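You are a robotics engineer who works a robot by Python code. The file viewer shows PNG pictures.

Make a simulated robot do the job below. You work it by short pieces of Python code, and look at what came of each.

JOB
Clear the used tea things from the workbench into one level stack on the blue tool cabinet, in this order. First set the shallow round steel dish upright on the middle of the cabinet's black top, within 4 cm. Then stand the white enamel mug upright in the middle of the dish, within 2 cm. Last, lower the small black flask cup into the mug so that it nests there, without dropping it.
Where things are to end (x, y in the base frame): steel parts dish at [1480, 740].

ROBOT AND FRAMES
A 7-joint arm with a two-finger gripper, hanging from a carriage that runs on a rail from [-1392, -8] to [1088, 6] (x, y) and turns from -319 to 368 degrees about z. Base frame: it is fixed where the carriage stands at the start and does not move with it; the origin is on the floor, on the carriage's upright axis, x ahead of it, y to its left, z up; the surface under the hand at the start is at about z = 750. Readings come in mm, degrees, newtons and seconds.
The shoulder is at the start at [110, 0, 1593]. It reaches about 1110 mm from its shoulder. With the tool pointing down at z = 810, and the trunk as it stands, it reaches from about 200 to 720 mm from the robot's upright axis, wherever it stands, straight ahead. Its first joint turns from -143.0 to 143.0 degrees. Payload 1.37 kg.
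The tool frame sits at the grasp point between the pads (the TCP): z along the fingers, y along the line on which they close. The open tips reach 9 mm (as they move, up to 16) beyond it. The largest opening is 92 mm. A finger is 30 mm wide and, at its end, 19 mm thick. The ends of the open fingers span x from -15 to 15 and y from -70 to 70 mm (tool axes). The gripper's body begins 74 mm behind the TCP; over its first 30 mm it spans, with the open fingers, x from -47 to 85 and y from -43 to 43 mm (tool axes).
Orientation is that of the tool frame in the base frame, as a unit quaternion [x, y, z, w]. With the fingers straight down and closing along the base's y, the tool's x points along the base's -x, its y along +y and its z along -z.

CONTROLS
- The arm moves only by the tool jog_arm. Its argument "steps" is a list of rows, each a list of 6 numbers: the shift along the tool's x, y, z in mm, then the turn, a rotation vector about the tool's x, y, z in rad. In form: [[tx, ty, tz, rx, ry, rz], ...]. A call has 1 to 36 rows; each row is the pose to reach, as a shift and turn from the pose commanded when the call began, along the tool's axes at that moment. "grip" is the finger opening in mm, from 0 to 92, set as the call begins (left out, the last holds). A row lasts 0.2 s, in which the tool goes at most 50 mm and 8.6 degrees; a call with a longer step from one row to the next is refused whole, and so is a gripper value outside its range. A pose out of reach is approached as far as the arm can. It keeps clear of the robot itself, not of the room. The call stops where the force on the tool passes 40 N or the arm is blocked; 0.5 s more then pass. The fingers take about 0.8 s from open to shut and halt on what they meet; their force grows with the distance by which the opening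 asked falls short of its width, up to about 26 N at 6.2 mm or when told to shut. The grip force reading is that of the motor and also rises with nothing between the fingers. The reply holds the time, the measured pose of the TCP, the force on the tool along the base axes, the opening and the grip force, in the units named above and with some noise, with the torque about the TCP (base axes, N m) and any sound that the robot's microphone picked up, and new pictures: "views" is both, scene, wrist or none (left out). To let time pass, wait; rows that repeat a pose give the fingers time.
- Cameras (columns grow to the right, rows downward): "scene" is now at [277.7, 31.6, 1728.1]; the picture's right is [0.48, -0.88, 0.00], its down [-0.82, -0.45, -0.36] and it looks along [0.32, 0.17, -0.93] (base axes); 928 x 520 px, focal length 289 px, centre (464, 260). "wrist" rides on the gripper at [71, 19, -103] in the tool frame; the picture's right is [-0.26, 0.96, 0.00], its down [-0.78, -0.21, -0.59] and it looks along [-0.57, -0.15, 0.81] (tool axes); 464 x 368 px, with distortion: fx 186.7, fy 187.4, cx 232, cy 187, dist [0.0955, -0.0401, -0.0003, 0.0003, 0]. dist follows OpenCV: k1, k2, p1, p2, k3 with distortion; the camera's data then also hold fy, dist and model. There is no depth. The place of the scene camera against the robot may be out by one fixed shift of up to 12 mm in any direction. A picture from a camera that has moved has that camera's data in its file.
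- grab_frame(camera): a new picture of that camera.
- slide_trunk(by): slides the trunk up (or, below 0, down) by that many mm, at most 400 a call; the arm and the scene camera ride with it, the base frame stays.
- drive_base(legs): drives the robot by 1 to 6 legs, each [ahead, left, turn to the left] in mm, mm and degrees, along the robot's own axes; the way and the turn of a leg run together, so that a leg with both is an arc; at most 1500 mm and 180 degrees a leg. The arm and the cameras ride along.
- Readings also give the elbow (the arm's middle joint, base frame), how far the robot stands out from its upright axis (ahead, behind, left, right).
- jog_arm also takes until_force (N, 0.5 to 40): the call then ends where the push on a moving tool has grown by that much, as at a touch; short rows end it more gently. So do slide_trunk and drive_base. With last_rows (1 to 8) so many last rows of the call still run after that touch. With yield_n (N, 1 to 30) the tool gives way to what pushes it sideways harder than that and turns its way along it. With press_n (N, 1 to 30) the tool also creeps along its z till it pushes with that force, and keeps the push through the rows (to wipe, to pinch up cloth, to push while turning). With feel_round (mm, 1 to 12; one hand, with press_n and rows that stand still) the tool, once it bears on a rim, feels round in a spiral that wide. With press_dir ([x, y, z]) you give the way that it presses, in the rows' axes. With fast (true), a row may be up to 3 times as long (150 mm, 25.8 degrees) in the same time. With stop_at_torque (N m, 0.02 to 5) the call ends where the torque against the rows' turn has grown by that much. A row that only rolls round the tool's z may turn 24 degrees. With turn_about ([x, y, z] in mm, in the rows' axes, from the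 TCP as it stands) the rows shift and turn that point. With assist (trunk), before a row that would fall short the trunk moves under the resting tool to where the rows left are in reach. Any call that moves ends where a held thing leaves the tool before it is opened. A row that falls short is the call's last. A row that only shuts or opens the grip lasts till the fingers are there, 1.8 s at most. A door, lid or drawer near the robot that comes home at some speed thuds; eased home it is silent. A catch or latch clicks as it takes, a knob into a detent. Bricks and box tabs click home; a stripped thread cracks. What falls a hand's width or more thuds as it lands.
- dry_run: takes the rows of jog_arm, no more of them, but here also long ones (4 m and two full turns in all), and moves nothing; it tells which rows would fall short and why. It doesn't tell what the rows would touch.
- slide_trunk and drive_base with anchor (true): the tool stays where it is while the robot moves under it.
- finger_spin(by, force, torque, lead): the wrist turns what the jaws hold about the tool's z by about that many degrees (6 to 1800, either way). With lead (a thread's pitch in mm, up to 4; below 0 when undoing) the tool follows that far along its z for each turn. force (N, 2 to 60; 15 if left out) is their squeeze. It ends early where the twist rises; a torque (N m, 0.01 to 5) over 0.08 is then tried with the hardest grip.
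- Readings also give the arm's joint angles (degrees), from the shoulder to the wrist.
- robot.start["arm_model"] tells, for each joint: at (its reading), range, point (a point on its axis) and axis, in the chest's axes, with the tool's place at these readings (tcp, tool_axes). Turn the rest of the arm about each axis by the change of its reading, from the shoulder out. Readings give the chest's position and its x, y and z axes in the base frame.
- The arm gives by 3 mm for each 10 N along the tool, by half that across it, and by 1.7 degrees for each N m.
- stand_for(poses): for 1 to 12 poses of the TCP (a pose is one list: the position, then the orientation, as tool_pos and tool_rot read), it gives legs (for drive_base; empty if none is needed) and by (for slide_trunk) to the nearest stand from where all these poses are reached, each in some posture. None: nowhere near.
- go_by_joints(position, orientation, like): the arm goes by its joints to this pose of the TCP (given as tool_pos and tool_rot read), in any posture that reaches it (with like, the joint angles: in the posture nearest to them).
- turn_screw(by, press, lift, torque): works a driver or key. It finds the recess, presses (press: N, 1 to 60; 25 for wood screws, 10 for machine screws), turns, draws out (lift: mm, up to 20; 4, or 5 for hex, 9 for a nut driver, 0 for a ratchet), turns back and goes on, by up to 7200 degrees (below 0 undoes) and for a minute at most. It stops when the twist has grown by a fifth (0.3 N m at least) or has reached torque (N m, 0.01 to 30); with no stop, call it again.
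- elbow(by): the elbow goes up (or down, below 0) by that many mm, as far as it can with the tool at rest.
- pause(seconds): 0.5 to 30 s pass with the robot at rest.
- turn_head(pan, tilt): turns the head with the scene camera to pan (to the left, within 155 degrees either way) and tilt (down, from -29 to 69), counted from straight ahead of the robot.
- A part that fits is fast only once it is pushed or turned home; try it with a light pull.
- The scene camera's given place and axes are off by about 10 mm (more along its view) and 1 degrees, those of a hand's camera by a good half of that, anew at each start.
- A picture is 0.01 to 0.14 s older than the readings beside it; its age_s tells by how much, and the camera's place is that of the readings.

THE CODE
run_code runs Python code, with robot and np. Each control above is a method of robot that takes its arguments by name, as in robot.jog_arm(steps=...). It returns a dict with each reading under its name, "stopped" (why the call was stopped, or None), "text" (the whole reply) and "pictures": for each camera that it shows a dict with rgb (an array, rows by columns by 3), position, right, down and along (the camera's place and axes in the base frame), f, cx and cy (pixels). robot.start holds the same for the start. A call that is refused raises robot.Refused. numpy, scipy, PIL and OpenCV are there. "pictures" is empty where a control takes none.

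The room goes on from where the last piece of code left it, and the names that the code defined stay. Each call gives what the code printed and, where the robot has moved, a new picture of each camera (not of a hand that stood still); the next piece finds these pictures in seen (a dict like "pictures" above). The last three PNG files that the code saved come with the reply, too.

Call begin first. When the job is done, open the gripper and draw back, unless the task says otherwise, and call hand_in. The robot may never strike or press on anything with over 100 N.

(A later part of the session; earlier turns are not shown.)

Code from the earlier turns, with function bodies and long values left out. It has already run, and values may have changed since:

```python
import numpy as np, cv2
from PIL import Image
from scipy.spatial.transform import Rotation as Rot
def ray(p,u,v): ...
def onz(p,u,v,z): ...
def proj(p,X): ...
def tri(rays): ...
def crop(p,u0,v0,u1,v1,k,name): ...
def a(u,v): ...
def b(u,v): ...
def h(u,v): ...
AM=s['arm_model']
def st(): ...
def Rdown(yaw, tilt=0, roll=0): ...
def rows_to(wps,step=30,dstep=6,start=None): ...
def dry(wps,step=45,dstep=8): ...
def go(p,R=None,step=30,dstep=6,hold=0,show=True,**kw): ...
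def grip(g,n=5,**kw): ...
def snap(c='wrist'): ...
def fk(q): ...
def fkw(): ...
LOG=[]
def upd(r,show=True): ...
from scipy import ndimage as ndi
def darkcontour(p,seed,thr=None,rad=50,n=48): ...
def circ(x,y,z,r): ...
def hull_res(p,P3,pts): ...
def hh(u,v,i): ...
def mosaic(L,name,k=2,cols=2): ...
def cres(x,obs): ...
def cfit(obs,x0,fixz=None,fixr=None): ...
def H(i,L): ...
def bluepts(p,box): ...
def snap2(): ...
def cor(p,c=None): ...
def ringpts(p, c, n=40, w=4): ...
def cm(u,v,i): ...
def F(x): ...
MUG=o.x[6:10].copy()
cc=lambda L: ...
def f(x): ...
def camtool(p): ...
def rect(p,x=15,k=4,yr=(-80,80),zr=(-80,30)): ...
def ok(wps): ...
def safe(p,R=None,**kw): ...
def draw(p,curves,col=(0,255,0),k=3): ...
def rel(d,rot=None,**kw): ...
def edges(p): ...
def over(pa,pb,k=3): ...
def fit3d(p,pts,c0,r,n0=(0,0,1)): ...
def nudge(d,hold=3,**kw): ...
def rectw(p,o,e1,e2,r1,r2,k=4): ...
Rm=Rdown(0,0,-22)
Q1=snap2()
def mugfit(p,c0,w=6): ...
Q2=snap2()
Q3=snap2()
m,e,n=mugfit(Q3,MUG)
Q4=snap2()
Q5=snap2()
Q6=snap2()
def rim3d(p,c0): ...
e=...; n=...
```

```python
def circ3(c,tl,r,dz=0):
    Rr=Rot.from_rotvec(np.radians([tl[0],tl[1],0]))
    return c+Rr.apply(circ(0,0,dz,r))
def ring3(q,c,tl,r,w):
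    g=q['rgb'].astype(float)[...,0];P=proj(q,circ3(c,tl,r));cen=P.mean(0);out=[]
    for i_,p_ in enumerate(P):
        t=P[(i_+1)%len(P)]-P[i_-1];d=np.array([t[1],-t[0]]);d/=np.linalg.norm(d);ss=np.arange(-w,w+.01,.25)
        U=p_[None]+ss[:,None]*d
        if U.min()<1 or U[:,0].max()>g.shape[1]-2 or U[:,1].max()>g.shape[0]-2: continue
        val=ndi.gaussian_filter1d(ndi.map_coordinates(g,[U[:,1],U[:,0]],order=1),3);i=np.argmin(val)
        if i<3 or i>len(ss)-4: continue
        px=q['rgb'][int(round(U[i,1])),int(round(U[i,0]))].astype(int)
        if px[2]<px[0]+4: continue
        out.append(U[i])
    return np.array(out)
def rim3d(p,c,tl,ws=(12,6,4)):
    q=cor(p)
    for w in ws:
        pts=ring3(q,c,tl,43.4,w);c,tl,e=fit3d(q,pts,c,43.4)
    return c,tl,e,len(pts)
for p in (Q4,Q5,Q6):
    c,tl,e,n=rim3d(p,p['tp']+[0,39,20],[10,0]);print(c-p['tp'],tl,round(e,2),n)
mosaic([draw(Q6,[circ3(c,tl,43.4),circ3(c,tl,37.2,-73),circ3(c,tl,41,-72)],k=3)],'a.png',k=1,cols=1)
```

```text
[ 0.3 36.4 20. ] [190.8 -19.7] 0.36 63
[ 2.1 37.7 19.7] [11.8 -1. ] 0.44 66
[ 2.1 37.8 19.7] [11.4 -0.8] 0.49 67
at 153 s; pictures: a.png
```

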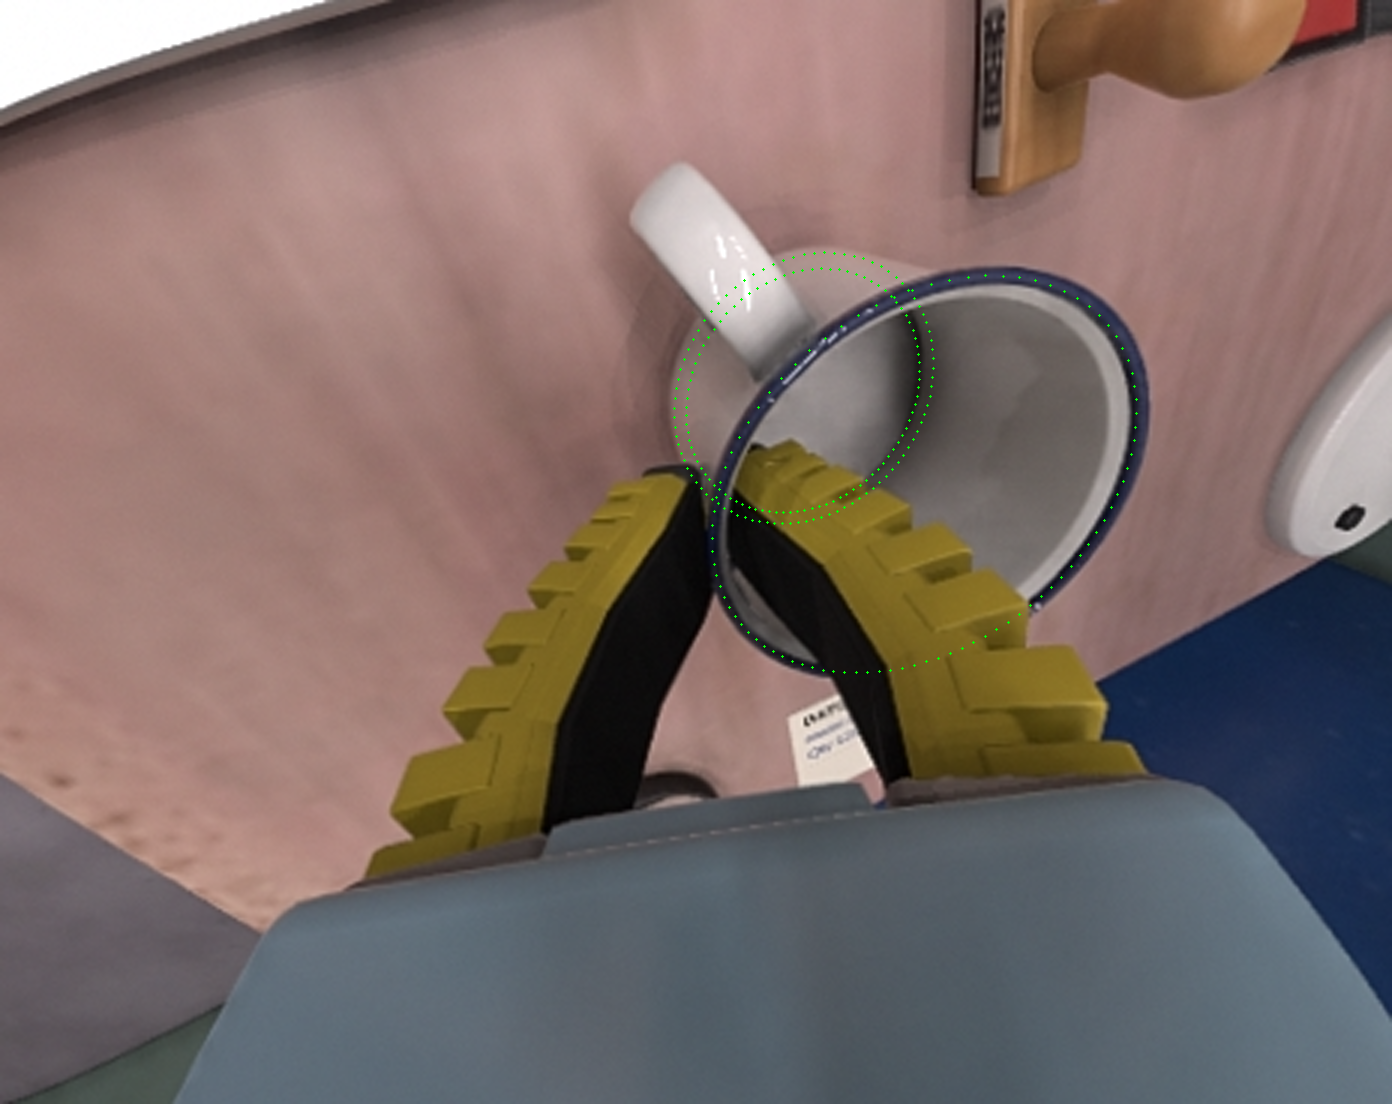

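```python
Rm2=Rdown(0,0,-10.6)
safe([774,416,870],None,step=8)
safe([800,340,925],Rm2,step=12,dstep=2,hold=3)
Q7=snap2();c,tl,e,n=rim3d(Q7,Q7['tp']+[2,41,12],[0,0]);print(c-Q7['tp'],tl,round(e,2),n)
upd(robot.slide_trunk(by=165))
upd(robot.drive_base(legs=[[715,0,0]]))
Q8=snap2();c,tl,e,n=rim3d(Q8,Q8['tp']+[2,41,12],[0,0]);print(c-Q8['tp'],tl,round(e,2),n)
print(ok([([1484,702,1090],Rm2),([1484,702,1020],Rm2)]))
```

```text
t 155.0 pos [774.5 414.5 868.2] z [-0.002, 0.371, -0.929] x [-1.0, 0.002, 0.002] F [0.3, 0.2, -1.5] M [-0.05, 0.01, -0.01] open 0.0 22.8 stop None
   q [-54.5, 3.2, 12.9, 25.6, 37.8, -30.5, 62.8] elbow [672.0, 118.8, 1079.1] base [364.3, 2.4, 0.7] trunk [-404.0, 177.0]
   >> joints allow a turn about the tool's z of: [160.0, -240.0]
t 157.6 pos [799.9 340.  926.8] z [0.001, 0.191, -0.982] x [-1.0, -0.006, -0.003] F [0.3, -0.4, -2.1] M [-0.05, 0.0, 0.0] open 0.0 22.5 stop None
   q [-48.5, 3.9, 19.3, 28.6, 49.6, -36.7, 68.1] elbow [719.6, 85.6, 1122.0] base [364.4, 2.4, 0.7] trunk [-404.0, 177.0]
   >> mean force: [-0.28, -0.13, -1.13]
   >> joints allow a turn about the tool's z of: [110.0, -240.0]
[ 0.  41.9 10.1] [-0.1 -1.2] 0.3 62
t 159.8 pos [ 800.3  340.5 1089.2] z [0.001, 0.187, -0.982] x [-1.0, -0.008, -0.003] F [0.3, 0.1, -0.2] M [-0.04, -0.04, -0.01] open 0.0 22.2 stop None
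   q [-49.4, 3.9, 20.1, 28.4, 50.7, -36.3, 68.5] elbow [718.6, 86.9, 1291.8] base [364.4, 2.4, 0.7] trunk [-569.0, 12.0]
t 163.7 pos [1506.8  340.1 1090.3] z [0.002, 0.189, -0.982] x [-1.0, 0.004, -0.002] F [0.2, 0.1, -0.7] M [-0.02, 0.01, 0.0] open 0.0 21.8 stop None
   q [-49.1, 3.9, 20.0, 28.5, 50.8, -36.4, 68.7] elbow [1419.3, 86.1, 1288.2] base [1070.0, 6.3, -0.0] trunk [-569.0, 12.0]
[-1.5 41.3 11.8] [ 0.  -1.5] 0.6 63
would fall short: row 8, 9, 10, 11 (row 8: the arm can't take that pose from this posture; short by 4.0 mm and 0.0 degrees; the last pose is in reach with the trunk moved by -200.0 mm; with assist the robot looks for a place from which the rows are in reach)
False
at 164 s; pictures: scene, wrist
```

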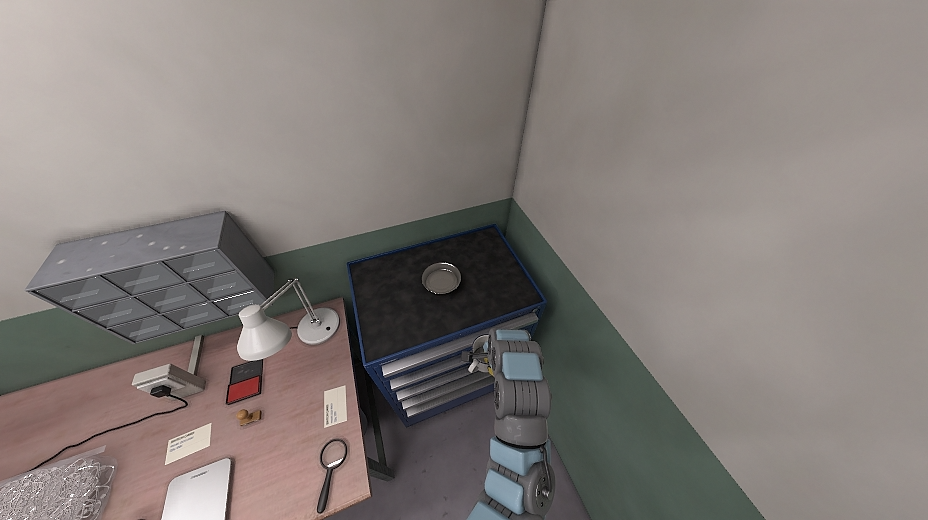

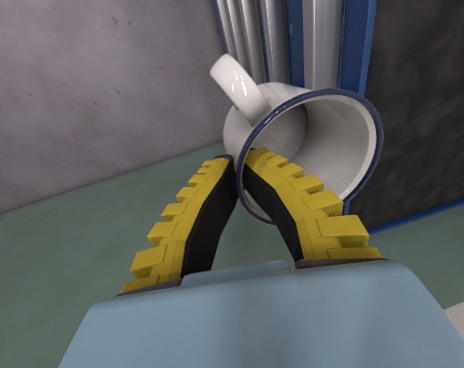

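```python
safe([1490,570,1095],Rm2,step=15,hold=1)
upd(robot.drive_base(legs=[[12,0,0],[0,0,55]],anchor=True))
upd(robot.slide_trunk(by=-70,anchor=True))
print(ok([([1484,702,1090],Rm2),([1484,702,1020],Rm2),([1484,690,1120],Rm2)]))
r=upd(robot.turn_head(pan=10,tilt=50),show=False)
```

```text
t 167.6 pos [1488.9  570.7 1093.5] z [-0.004, 0.183, -0.983] x [-1.0, -0.002, 0.004] F [-0.1, -0.2, -0.9] M [-0.04, 0.01, 0.0] open 0.0 22.3 stop None
   q [-84.3, 14.0, 19.7, 13.8, 33.9, -31.1, 63.1] elbow [1386.9, 321.1, 1348.7] base [1070.4, 6.3, -0.0] trunk [-569.0, 12.0]
   >> joints allow a turn about the tool's z of: [130.0, -230.0]
t 176.3 pos [1489.9  570.2 1094.8] z [0.0, 0.183, -0.983] x [-1.0, 0.002, 0.0] F [-0.5, 0.6, -1.9] M [-0.03, -0.03, -0.01] open 0.0 21.4 stop None
   q [-44.9, 7.6, 36.0, 12.3, 66.9, -29.0, 61.4] elbow [1384.7, 321.4, 1370.5] base [1075.7, 4.1, 54.8] trunk [-574.0, 7.0]
t 178.0 pos [1489.9  569.8 1095.3] z [0.0, 0.183, -0.983] x [-1.0, 0.002, 0.0] F [-0.4, 0.6, -1.3] M [-0.06, -0.03, -0.03] open 0.0 22.1 stop None
   q [-35.9, 8.8, 36.6, 16.5, 68.4, -32.7, 67.7] elbow [1403.0, 309.9, 1333.6] base [1075.7, 4.1, 54.8] trunk [-504.0, 77.0]
True
at 180 s; pictures: scene, wrist
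```

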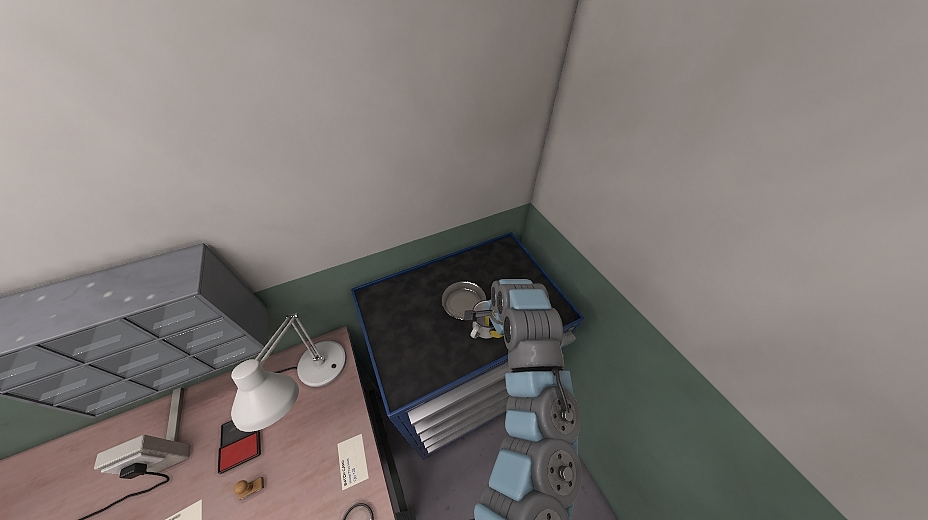

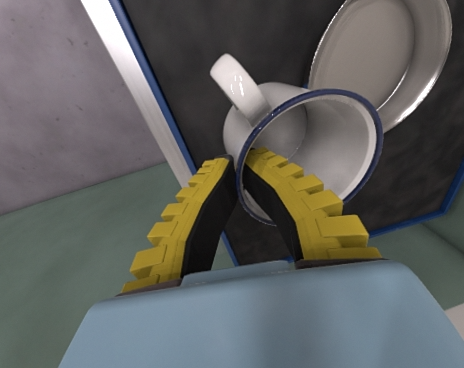

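```python
Rm3=Rot.from_euler('y',1.0,degrees=True)*Rm2
safe([1485,701.5,1088],Rm3,step=10,hold=3)
Q9=snap2();c,tl,e,n=rim3d(Q9,Q9['tp']+[0,41,12],[0,0]);print(c,c-Q9['tp'],tl,round(e,2),n)
mosaic([draw(Q9,[circ(1480,740,1001,74.6),circ3(c,tl,41,-72)],k=3)],'a.png',k=1,cols=1)
```

```text
t 183.2 pos [1487.2  700.1 1086.9] z [-0.024, 0.183, -0.983] x [-1.0, -0.002, 0.024] F [0.9, -0.5, -1.7] M [-0.01, -0.01, -0.03] open 0.0 22.0 stop None
   q [-34.8, 21.1, 22.0, 6.5, 25.9, -29.5, 51.1] elbow [1355.1, 474.4, 1362.3] base [1075.7, 4.1, 54.8] trunk [-504.0, 77.0]
   >> mean force: [0.07, 0.18, -1.41]
   >> joints allow a turn about the tool's z of: [130.0, -230.0]
[1483.3  740.6 1103.7] [-3.9 40.5 16.8] [-2.7  1.3] 0.4 41
at 183 s; pictures: scene, wrist, a.png
```

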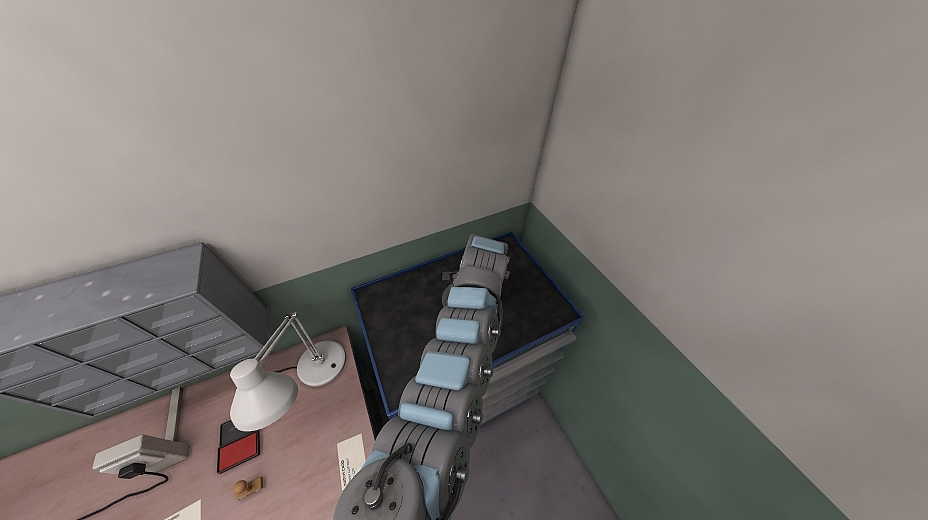

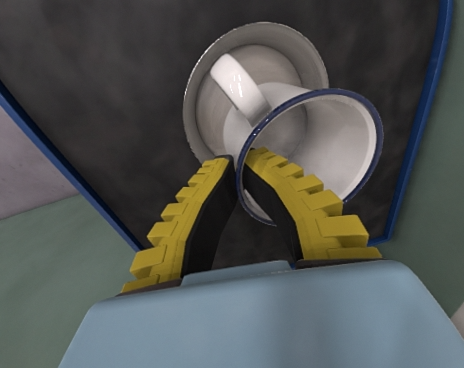

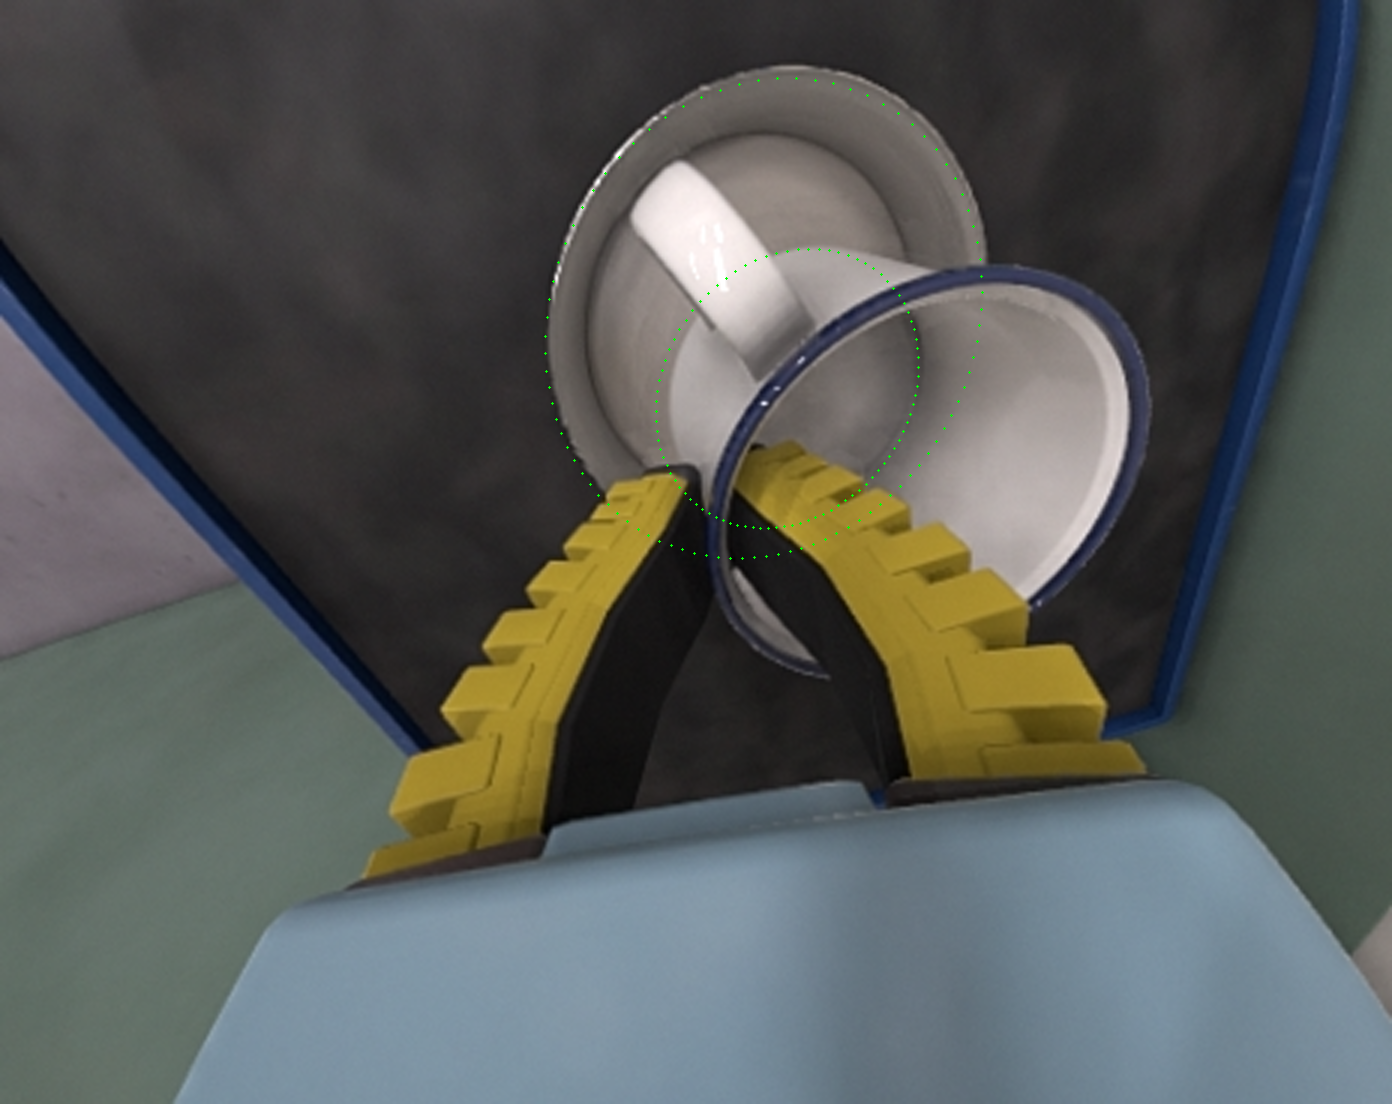

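```python
dp=[b(*q) for q in [(790,66),(700,85),(620,150),(565,245),(549,340),(570,440),(880,88),(950,155),(985,245)]]
print(cfit([(cor(Q9),dp)],[1480,740,1001,74.6],fixz=1001))
r=safe([1483.5,703,1045],Rm3,step=4,until_force=2.5)
Q10=snap2()
if not r['stopped']:
    r=safe([1483.5,703,1018],Rm3,step=1,until_force=2.5)
upd(robot.pause(seconds=1))
Q11=snap2();mosaic([Q10,Q11],'a.png',k=2)
```

```text
(array([1477.9,  741.8, 1001. ,   74.4]), 0.27)
t 185.8 pos [1480.4  703.5 1046.6] z [-0.01, 0.185, -0.983] x [-1.0, -0.001, 0.01] F [0.0, -0.6, -1.2] M [-0.08, -0.03, 0.01] open 0.0 21.7 stop None
   q [-32.4, 21.5, 19.1, 4.4, 22.9, -26.4, 50.1] elbow [1346.5, 480.4, 1350.5] base [1075.7, 4.1, 54.8] trunk [-504.0, 77.0]
   >> joints allow a turn about the tool's z of: [120.0, -230.0]
t 188.3 pos [1482.5  703.8 1038.4] z [-0.01, 0.183, -0.983] x [-1.0, -0.001, 0.01] F [-0.3, 1.3, -0.9] M [-0.03, 0.03, 0.0] open 0.0 22.0 stop stopped in row 10: the force on the tool changed by as much as was asked; the commanded pose now lies on the row's line, as far along as the tool got
   q [-31.4, 21.7, 18.4, 3.9, 22.1, -25.8, 49.7] elbow [1350.2, 483.2, 1349.0] base [1075.7, 4.1, 54.8] trunk [-501.0, 80.0]
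   >> joints allow a turn about the tool's z of: [120.0, -230.0]
   >> stopped in row 10: the force on the tool changed by as much as was asked; the commanded pose now lies on the row's line, as far along as the tool got
t 189.3 pos [1482.3  703.7 1038.1] z [-0.01, 0.185, -0.983] x [-1.0, -0.001, 0.01] F [1.0, -0.1, -0.7] M [-0.03, -0.02, -0.03] open 0.0 22.5 stop None
   q [-31.5, 21.7, 18.5, 3.9, 22.2, -25.8, 49.7] elbow [1351.1, 481.2, 1350.4] base [1075.7, 4.1, 54.8] trunk [-501.0, 80.0]
   >> mean force: [0.02, 0.03, -1.29]
at 189 s; pictures: scene, wrist, a.png
```

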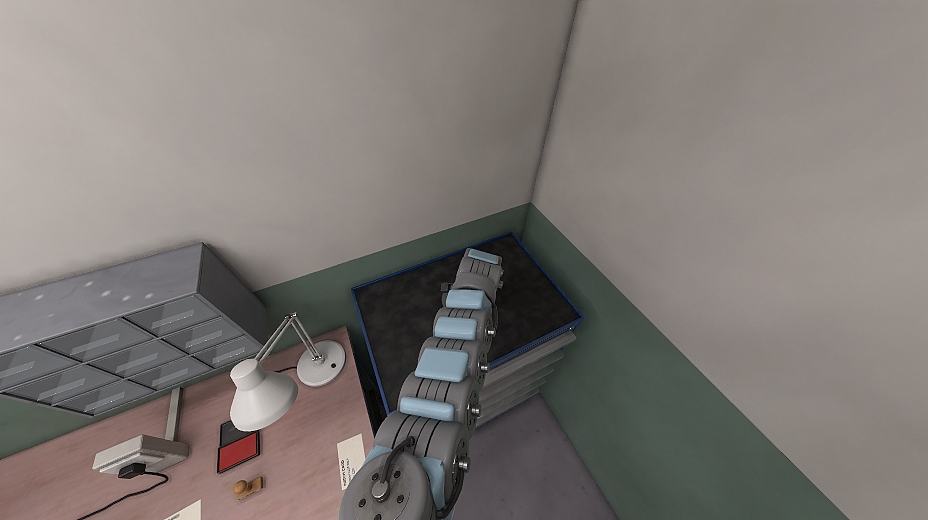

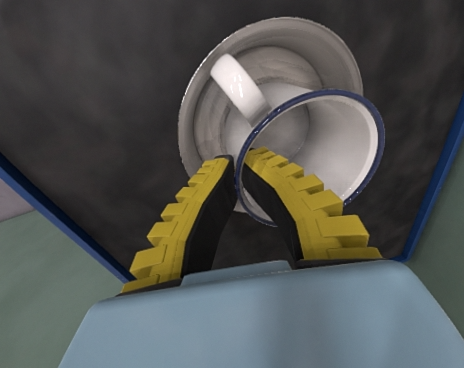

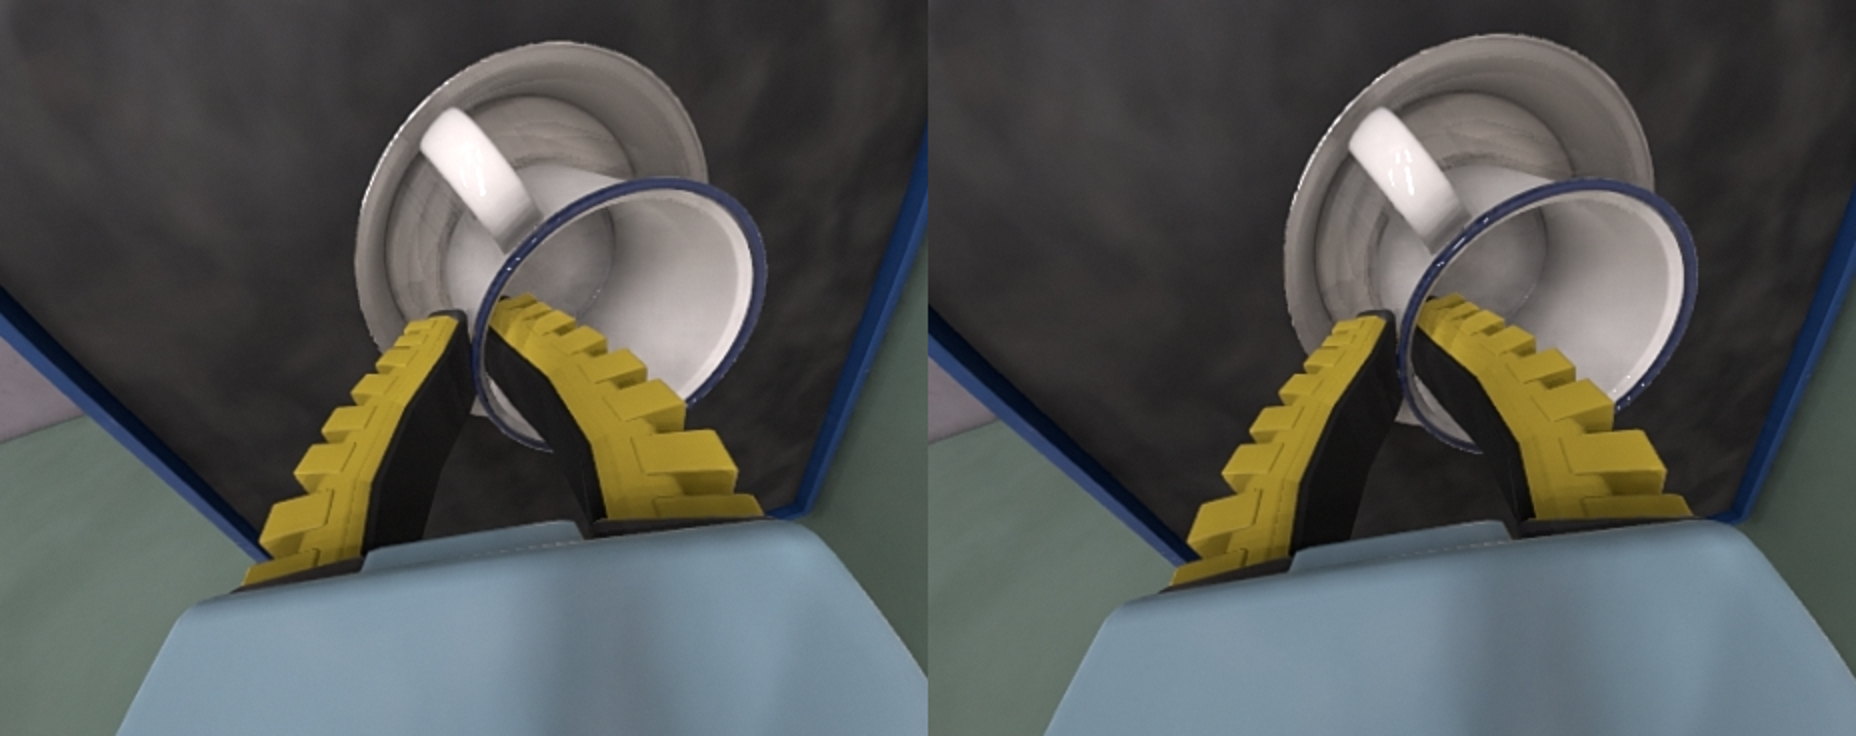

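```python
for i in range(5):
    r=nudge([0,0,-0.7],hold=4)
    if r['mean force'][2]>0.3: break
Q12=snap2()
c,tl,e,n=rim3d(Q12,Q12['tp']+[0,41,12],[0,0]);print(c,c-Q12['tp'],tl,round(e,2),n)
mosaic([over(Q10,Q12,2),draw(Q12,[circ(1478,741.8,1001,74.6),circ(1478,741.8,970,63.3)],k=2)],'a.png',k=1)
```

```text
t 190.1 pos [1482.3  703.7 1038.1] z [-0.01, 0.185, -0.983] x [-1.0, -0.001, 0.01] F [-0.2, -0.1, -1.1] M [-0.05, -0.03, -0.01] open 0.0 22.6 stop None
   q [-31.5, 21.7, 18.5, 3.9, 22.2, -25.8, 49.7] elbow [1351.1, 481.2, 1350.4] base [1075.7, 4.1, 54.8] trunk [-501.0, 80.0]
   >> mean force: [-0.07, 0.11, -1.05]
   >> joints allow a turn about the tool's z of: [120.0, -230.0]
t 191.0 pos [1482.3  703.7 1038.1] z [-0.01, 0.185, -0.983] x [-1.0, -0.001, 0.01] F [-0.3, -0.4, -0.7] M [-0.08, -0.01, 0.01] open 0.0 21.8 stop None
   q [-31.5, 21.7, 18.5, 3.9, 22.2, -25.8, 49.7] elbow [1351.1, 481.2, 1350.4] base [1075.7, 4.1, 54.8] trunk [-501.0, 80.0]
   >> mean force: [0.16, 0.17, -1.02]
   >> joints allow a turn about the tool's z of: [120.0, -230.0]
t 191.9 pos [1482.6  704.5 1038.1] z [-0.01, 0.185, -0.983] x [-1.0, -0.001, 0.01] F [-1.7, 0.8, 2.3] M [-0.03, -0.03, 0.0] open 0.0 22.4 stop None
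   q [-31.2, 21.8, 18.2, 3.7, 21.8, -25.7, 49.6] elbow [1349.1, 482.9, 1348.7] base [1075.7, 4.1, 54.8] trunk [-501.0, 80.0]
   >> mean force: [-0.37, -0.3, 2.51]
   >> joints allow a turn about the tool's z of: [120.0, -230.0]
[1482.6  745.5 1051.5] [-0.  41.  13.4] [ 0.  -0.3] 0.47 54
at 192 s; pictures: scene, wrist, a.png
```

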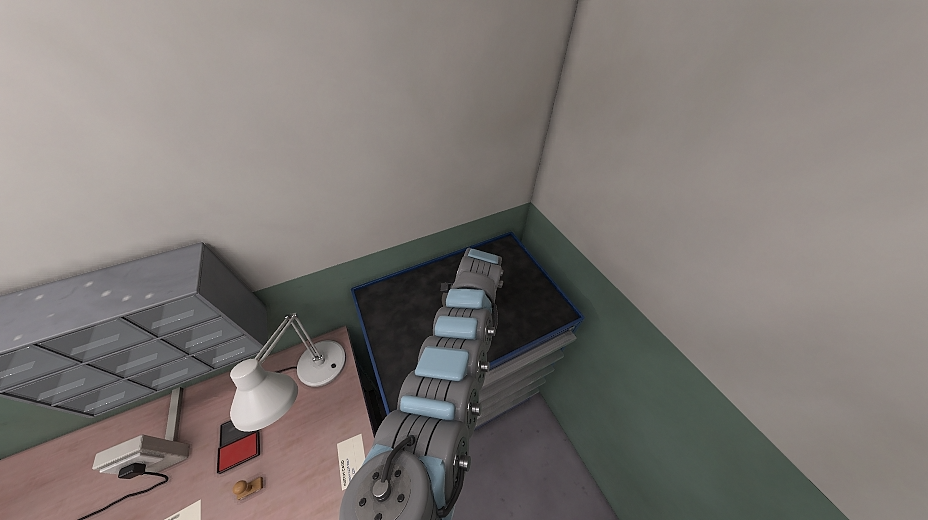

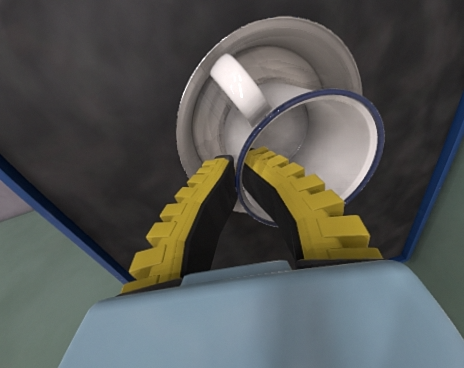

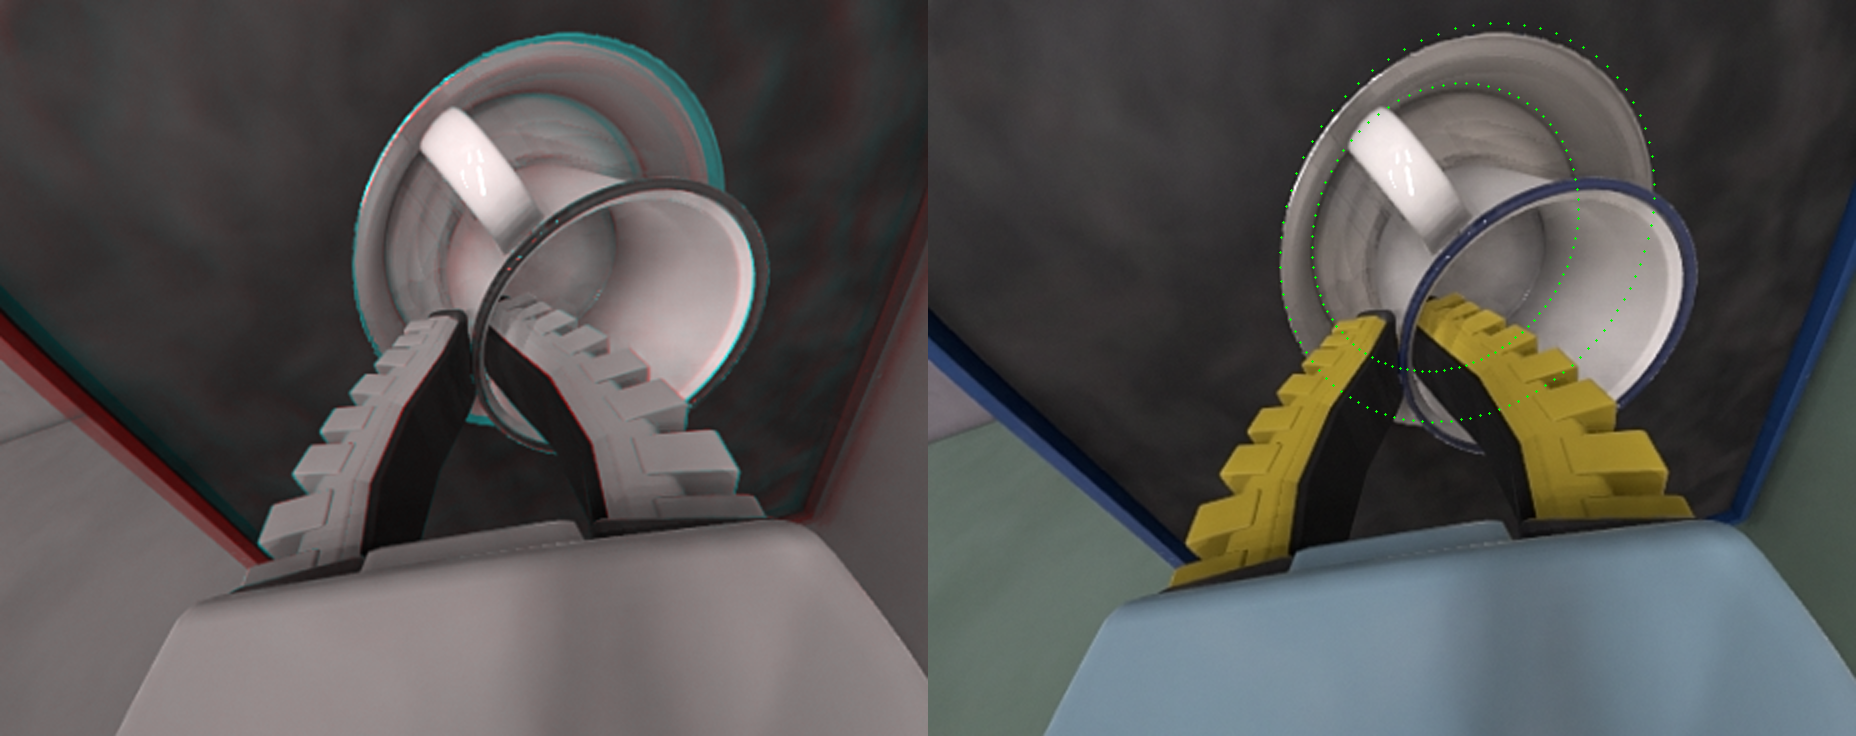

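```python
nudge([0,0,0.5],hold=3,grip=7)
grip(22,n=3)
Q13=snap2()
rel([0,-2,45],step=5,until_force=3)
rel([0,-10,40],step=10,grip=60,hold=3)
Q14=snap2()
for p in (Q13,Q14):
    c,tl,e,n=rim3d(p,np.array([1482.6,745.5,1050]),[0,0],ws=(6,4,4));print(c,tl,round(e,2),n)
mosaic([Q13,Q14],'a.png',k=2)
```

```text
t 192.7 pos [1482.5  704.1 1037.7] z [-0.01, 0.183, -0.983] x [-1.0, -0.001, 0.01] F [0.5, -0.5, -0.3] M [0.01, -0.01, -0.01] open 7.6 3.1 stop None
   q [-31.2, 21.8, 18.2, 3.7, 21.7, -25.7, 49.6] elbow [1350.2, 484.9, 1349.0] base [1075.7, 4.1, 54.8] trunk [-501.0, 80.0]
   >> mean force: [-0.05, 0.44, 0.09]
   >> joints allow a turn about the tool's z of: [120.0, -230.0]
t 193.7 pos [1482.5  704.2 1037.8] z [-0.01, 0.183, -0.983] x [-1.0, -0.001, 0.01] F [0.4, 0.9, 1.4] M [-0.04, -0.01, 0.03] open 23.0 3.4 stop None
   q [-31.2, 21.8, 18.2, 3.7, 21.7, -25.7, 49.6] elbow [1350.2, 484.9, 1349.0] base [1075.7, 4.1, 54.8] trunk [-501.0, 80.0]
   >> mean force: [-0.45, -0.22, 0.05]
   >> joints allow a turn about the tool's z of: [120.0, -230.0]
t 196.2 pos [1483.   701.2 1082.7] z [-0.01, 0.183, -0.983] x [-1.0, -0.001, 0.01] F [0.1, 0.6, 0.2] M [0.0, -0.03, -0.02] open 23.0 2.6 stop None
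   q [-35.6, 20.8, 22.1, 6.5, 25.9, -29.1, 51.6] elbow [1351.5, 475.6, 1357.7] base [1075.7, 4.1, 54.8] trunk [-501.0, 80.0]
   >> joints allow a turn about the tool's z of: [130.0, -230.0]
t 197.9 pos [1483.1  693.3 1120.5] z [-0.009, 0.183, -0.983] x [-1.0, 0.007, 0.011] F [1.2, -0.4, 0.3] M [0.0, 0.02, 0.0] open 61.1 1.8 stop None
   q [-38.5, 19.9, 25.5, 8.9, 30.8, -31.9, 54.3] elbow [1352.7, 461.6, 1371.2] base [1075.7, 4.1, 54.8] trunk [-501.0, 80.0]
   >> mean force: [0.05, -0.23, 0.04]
   >> joints allow a turn about the tool's z of: [130.0, -230.0]
[1482.3  746.4 1051.1] [-0.9 -1.4] 0.4 55
[1480.8  744.6 1050.1] [-1.1  0.8] 0.21 53
at 198 s; pictures: scene, wrist, a.png
```

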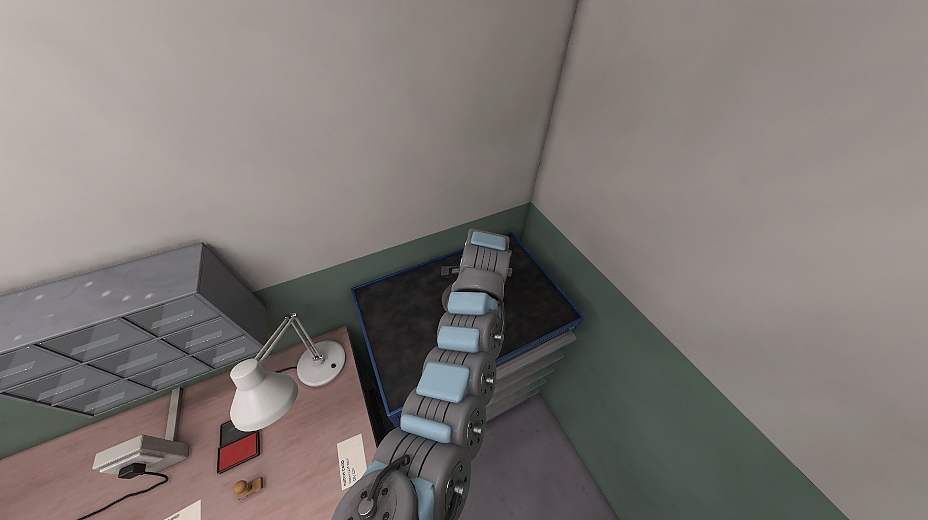

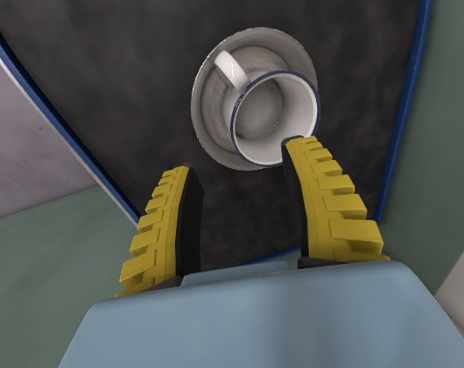

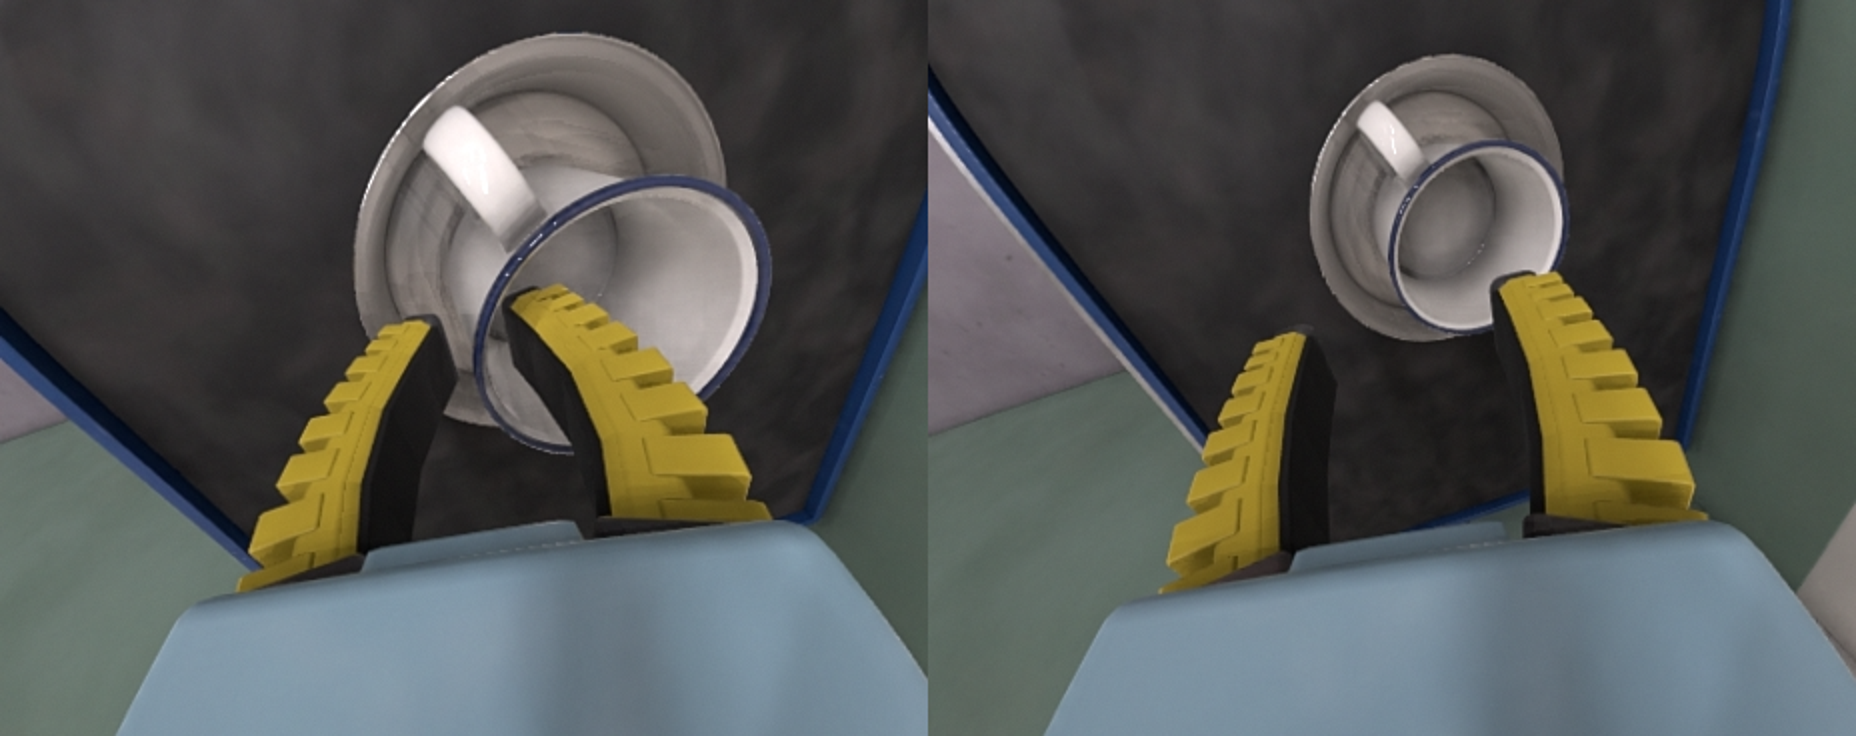

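```python
print(ok([([1482,745,1140],Rdown(0)),([1482,745,1020],Rdown(0)),([1482,745,1160],Rdown(0))]))
Rs=Rdown(0,0,-50)
print(ok([([1480,600,1120],Rdown(0,0,-30)),([1450,560,1070],Rs)]))
safe([1480,600,1120],Rdown(0,0,-30),step=20)
safe([1440,570,1070],Rs,step=20,hold=3)
Q15=snap2()
c,tl,e,n=rim3d(Q15,np.array([1482,745,1050.5]),[0,0],ws=(5,3,3));print(c,tl,round(e,2),n)
im=draw(Q15,[circ(1482,745,1050.5,43.3),circ(1480,741,1000.5,74.6)],k=4)
Image.fromarray(im[100:1100,600:1700]).save('a.png')
```

```text
would fall short: row 2, 3, 4, 5, 6, 7, 8, 9 (row 2: the arm can't take that pose from this posture; short by 11.0 mm and 2.0 degrees; no clear posture reaches the last pose from here; it does with the tool turned by [11.0, 11.0, 0.0] degrees about the base axes; with assist the robot looks for a place from which the rows are in reach)
False
True
t 199.6 pos [1479.3  598.9 1120. ] z [-0.006, 0.495, -0.869] x [-1.0, -0.002, 0.006] F [0.1, -0.1, 0.6] M [-0.03, -0.03, 0.0] open 61.1 2.4 stop None
   q [-23.2, 7.0, 36.7, 21.4, 80.4, -27.0, 74.2] elbow [1421.0, 252.2, 1307.3] base [1075.7, 4.0, 54.8] trunk [-501.0, 80.0]
   >> joints allow a turn about the tool's z of: [100.0, -240.0]
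t 201.1 pos [1441.2  570.7 1070.6] z [-0.003, 0.768, -0.641] x [-1.0, -0.005, -0.003] F [-0.1, 0.5, 0.0] M [-0.02, 0.02, 0.0] open 61.1 1.1 stop None
   q [-5.2, 1.5, 27.8, 26.5, 73.1, -18.4, 70.2] elbow [1385.3, 156.4, 1209.1] base [1075.7, 4.1, 54.8] trunk [-482.0, 99.0]
   >> mean force: [0.42, 0.48, 0.0]
   >> joints allow a turn about the tool's z of: [170.0, -240.0]
[1478.9  742.9 1053.2] [ 0.2 -1. ] 0.28 41
at 201 s; pictures: scene, wrist, a.png
```

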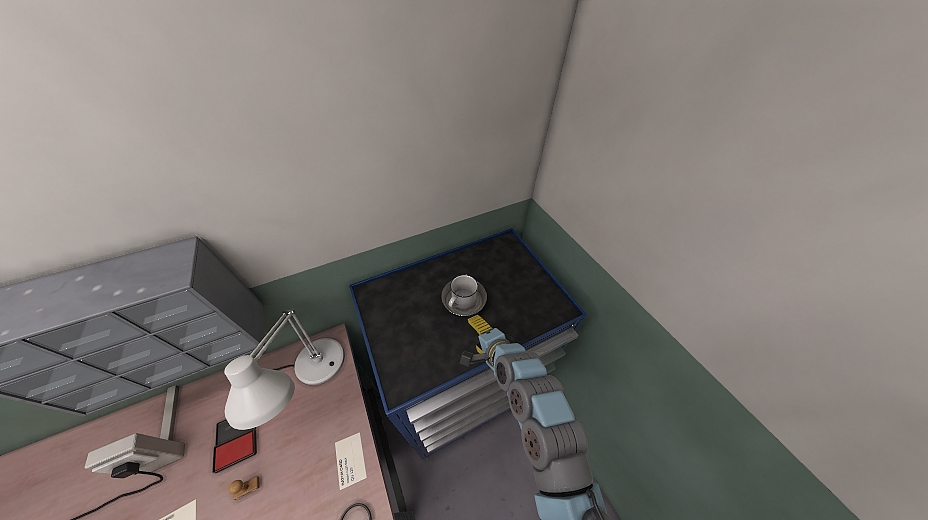

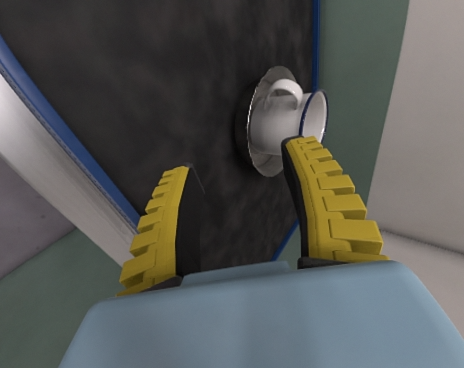

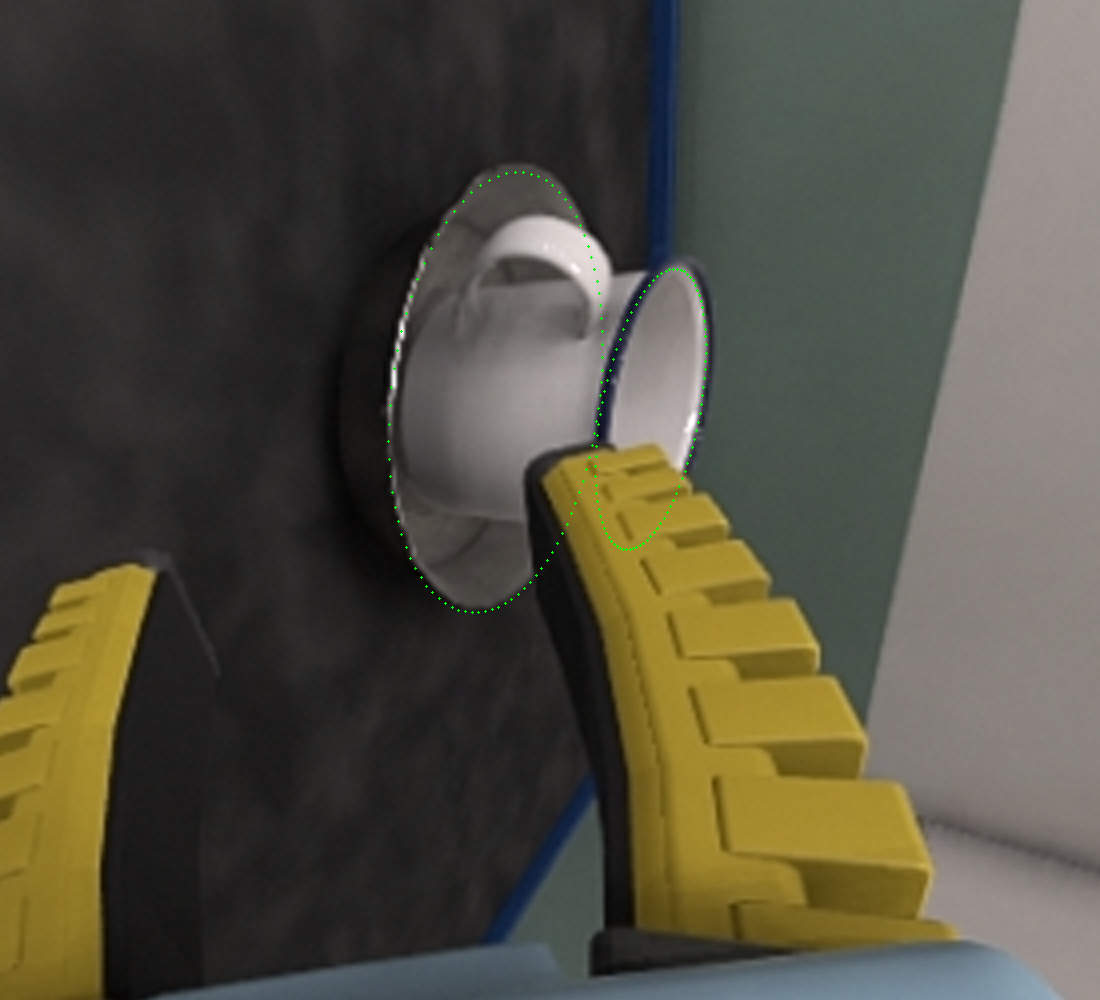

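```python
q0=[0,1,0,0]
for zs in ([1030],[1030,1080,1130],[1030,1080,1150]):
    print(zs,robot.stand_for(poses=[[1481,744,z]+q0 for z in zs])['text'].replace('\n',' '))
# better arm model: serial chain with repeated hinges
ax0=[]
Rr=np.eye(3)
for i in range(7):
    ax=np.array(AM['axis'][i]);ax0.append(Rr@ax)
    Rr=Rr@Rot.from_rotvec(ax*np.radians(-AM['at'][i])).as_matrix()
print(np.round(ax0,3).tolist());print(len(LOG))
```

```text
[1030] legs: None by: None
[1030, 1080, 1130] legs: None by: None
[1030, 1080, 1150] legs: None by: None
[[0.0, 0.0, -1.0], [0.0, -3.0, 0.0], [-2.0, -0.0, -0.0], [0.0, -4.0, 0.001], [0.0, -0.0, -1.0], [-0.0, -3.0, 0.001], [0.0, -0.0, -1.0]]
88
at 201 s; pictures: scene, wrist
```

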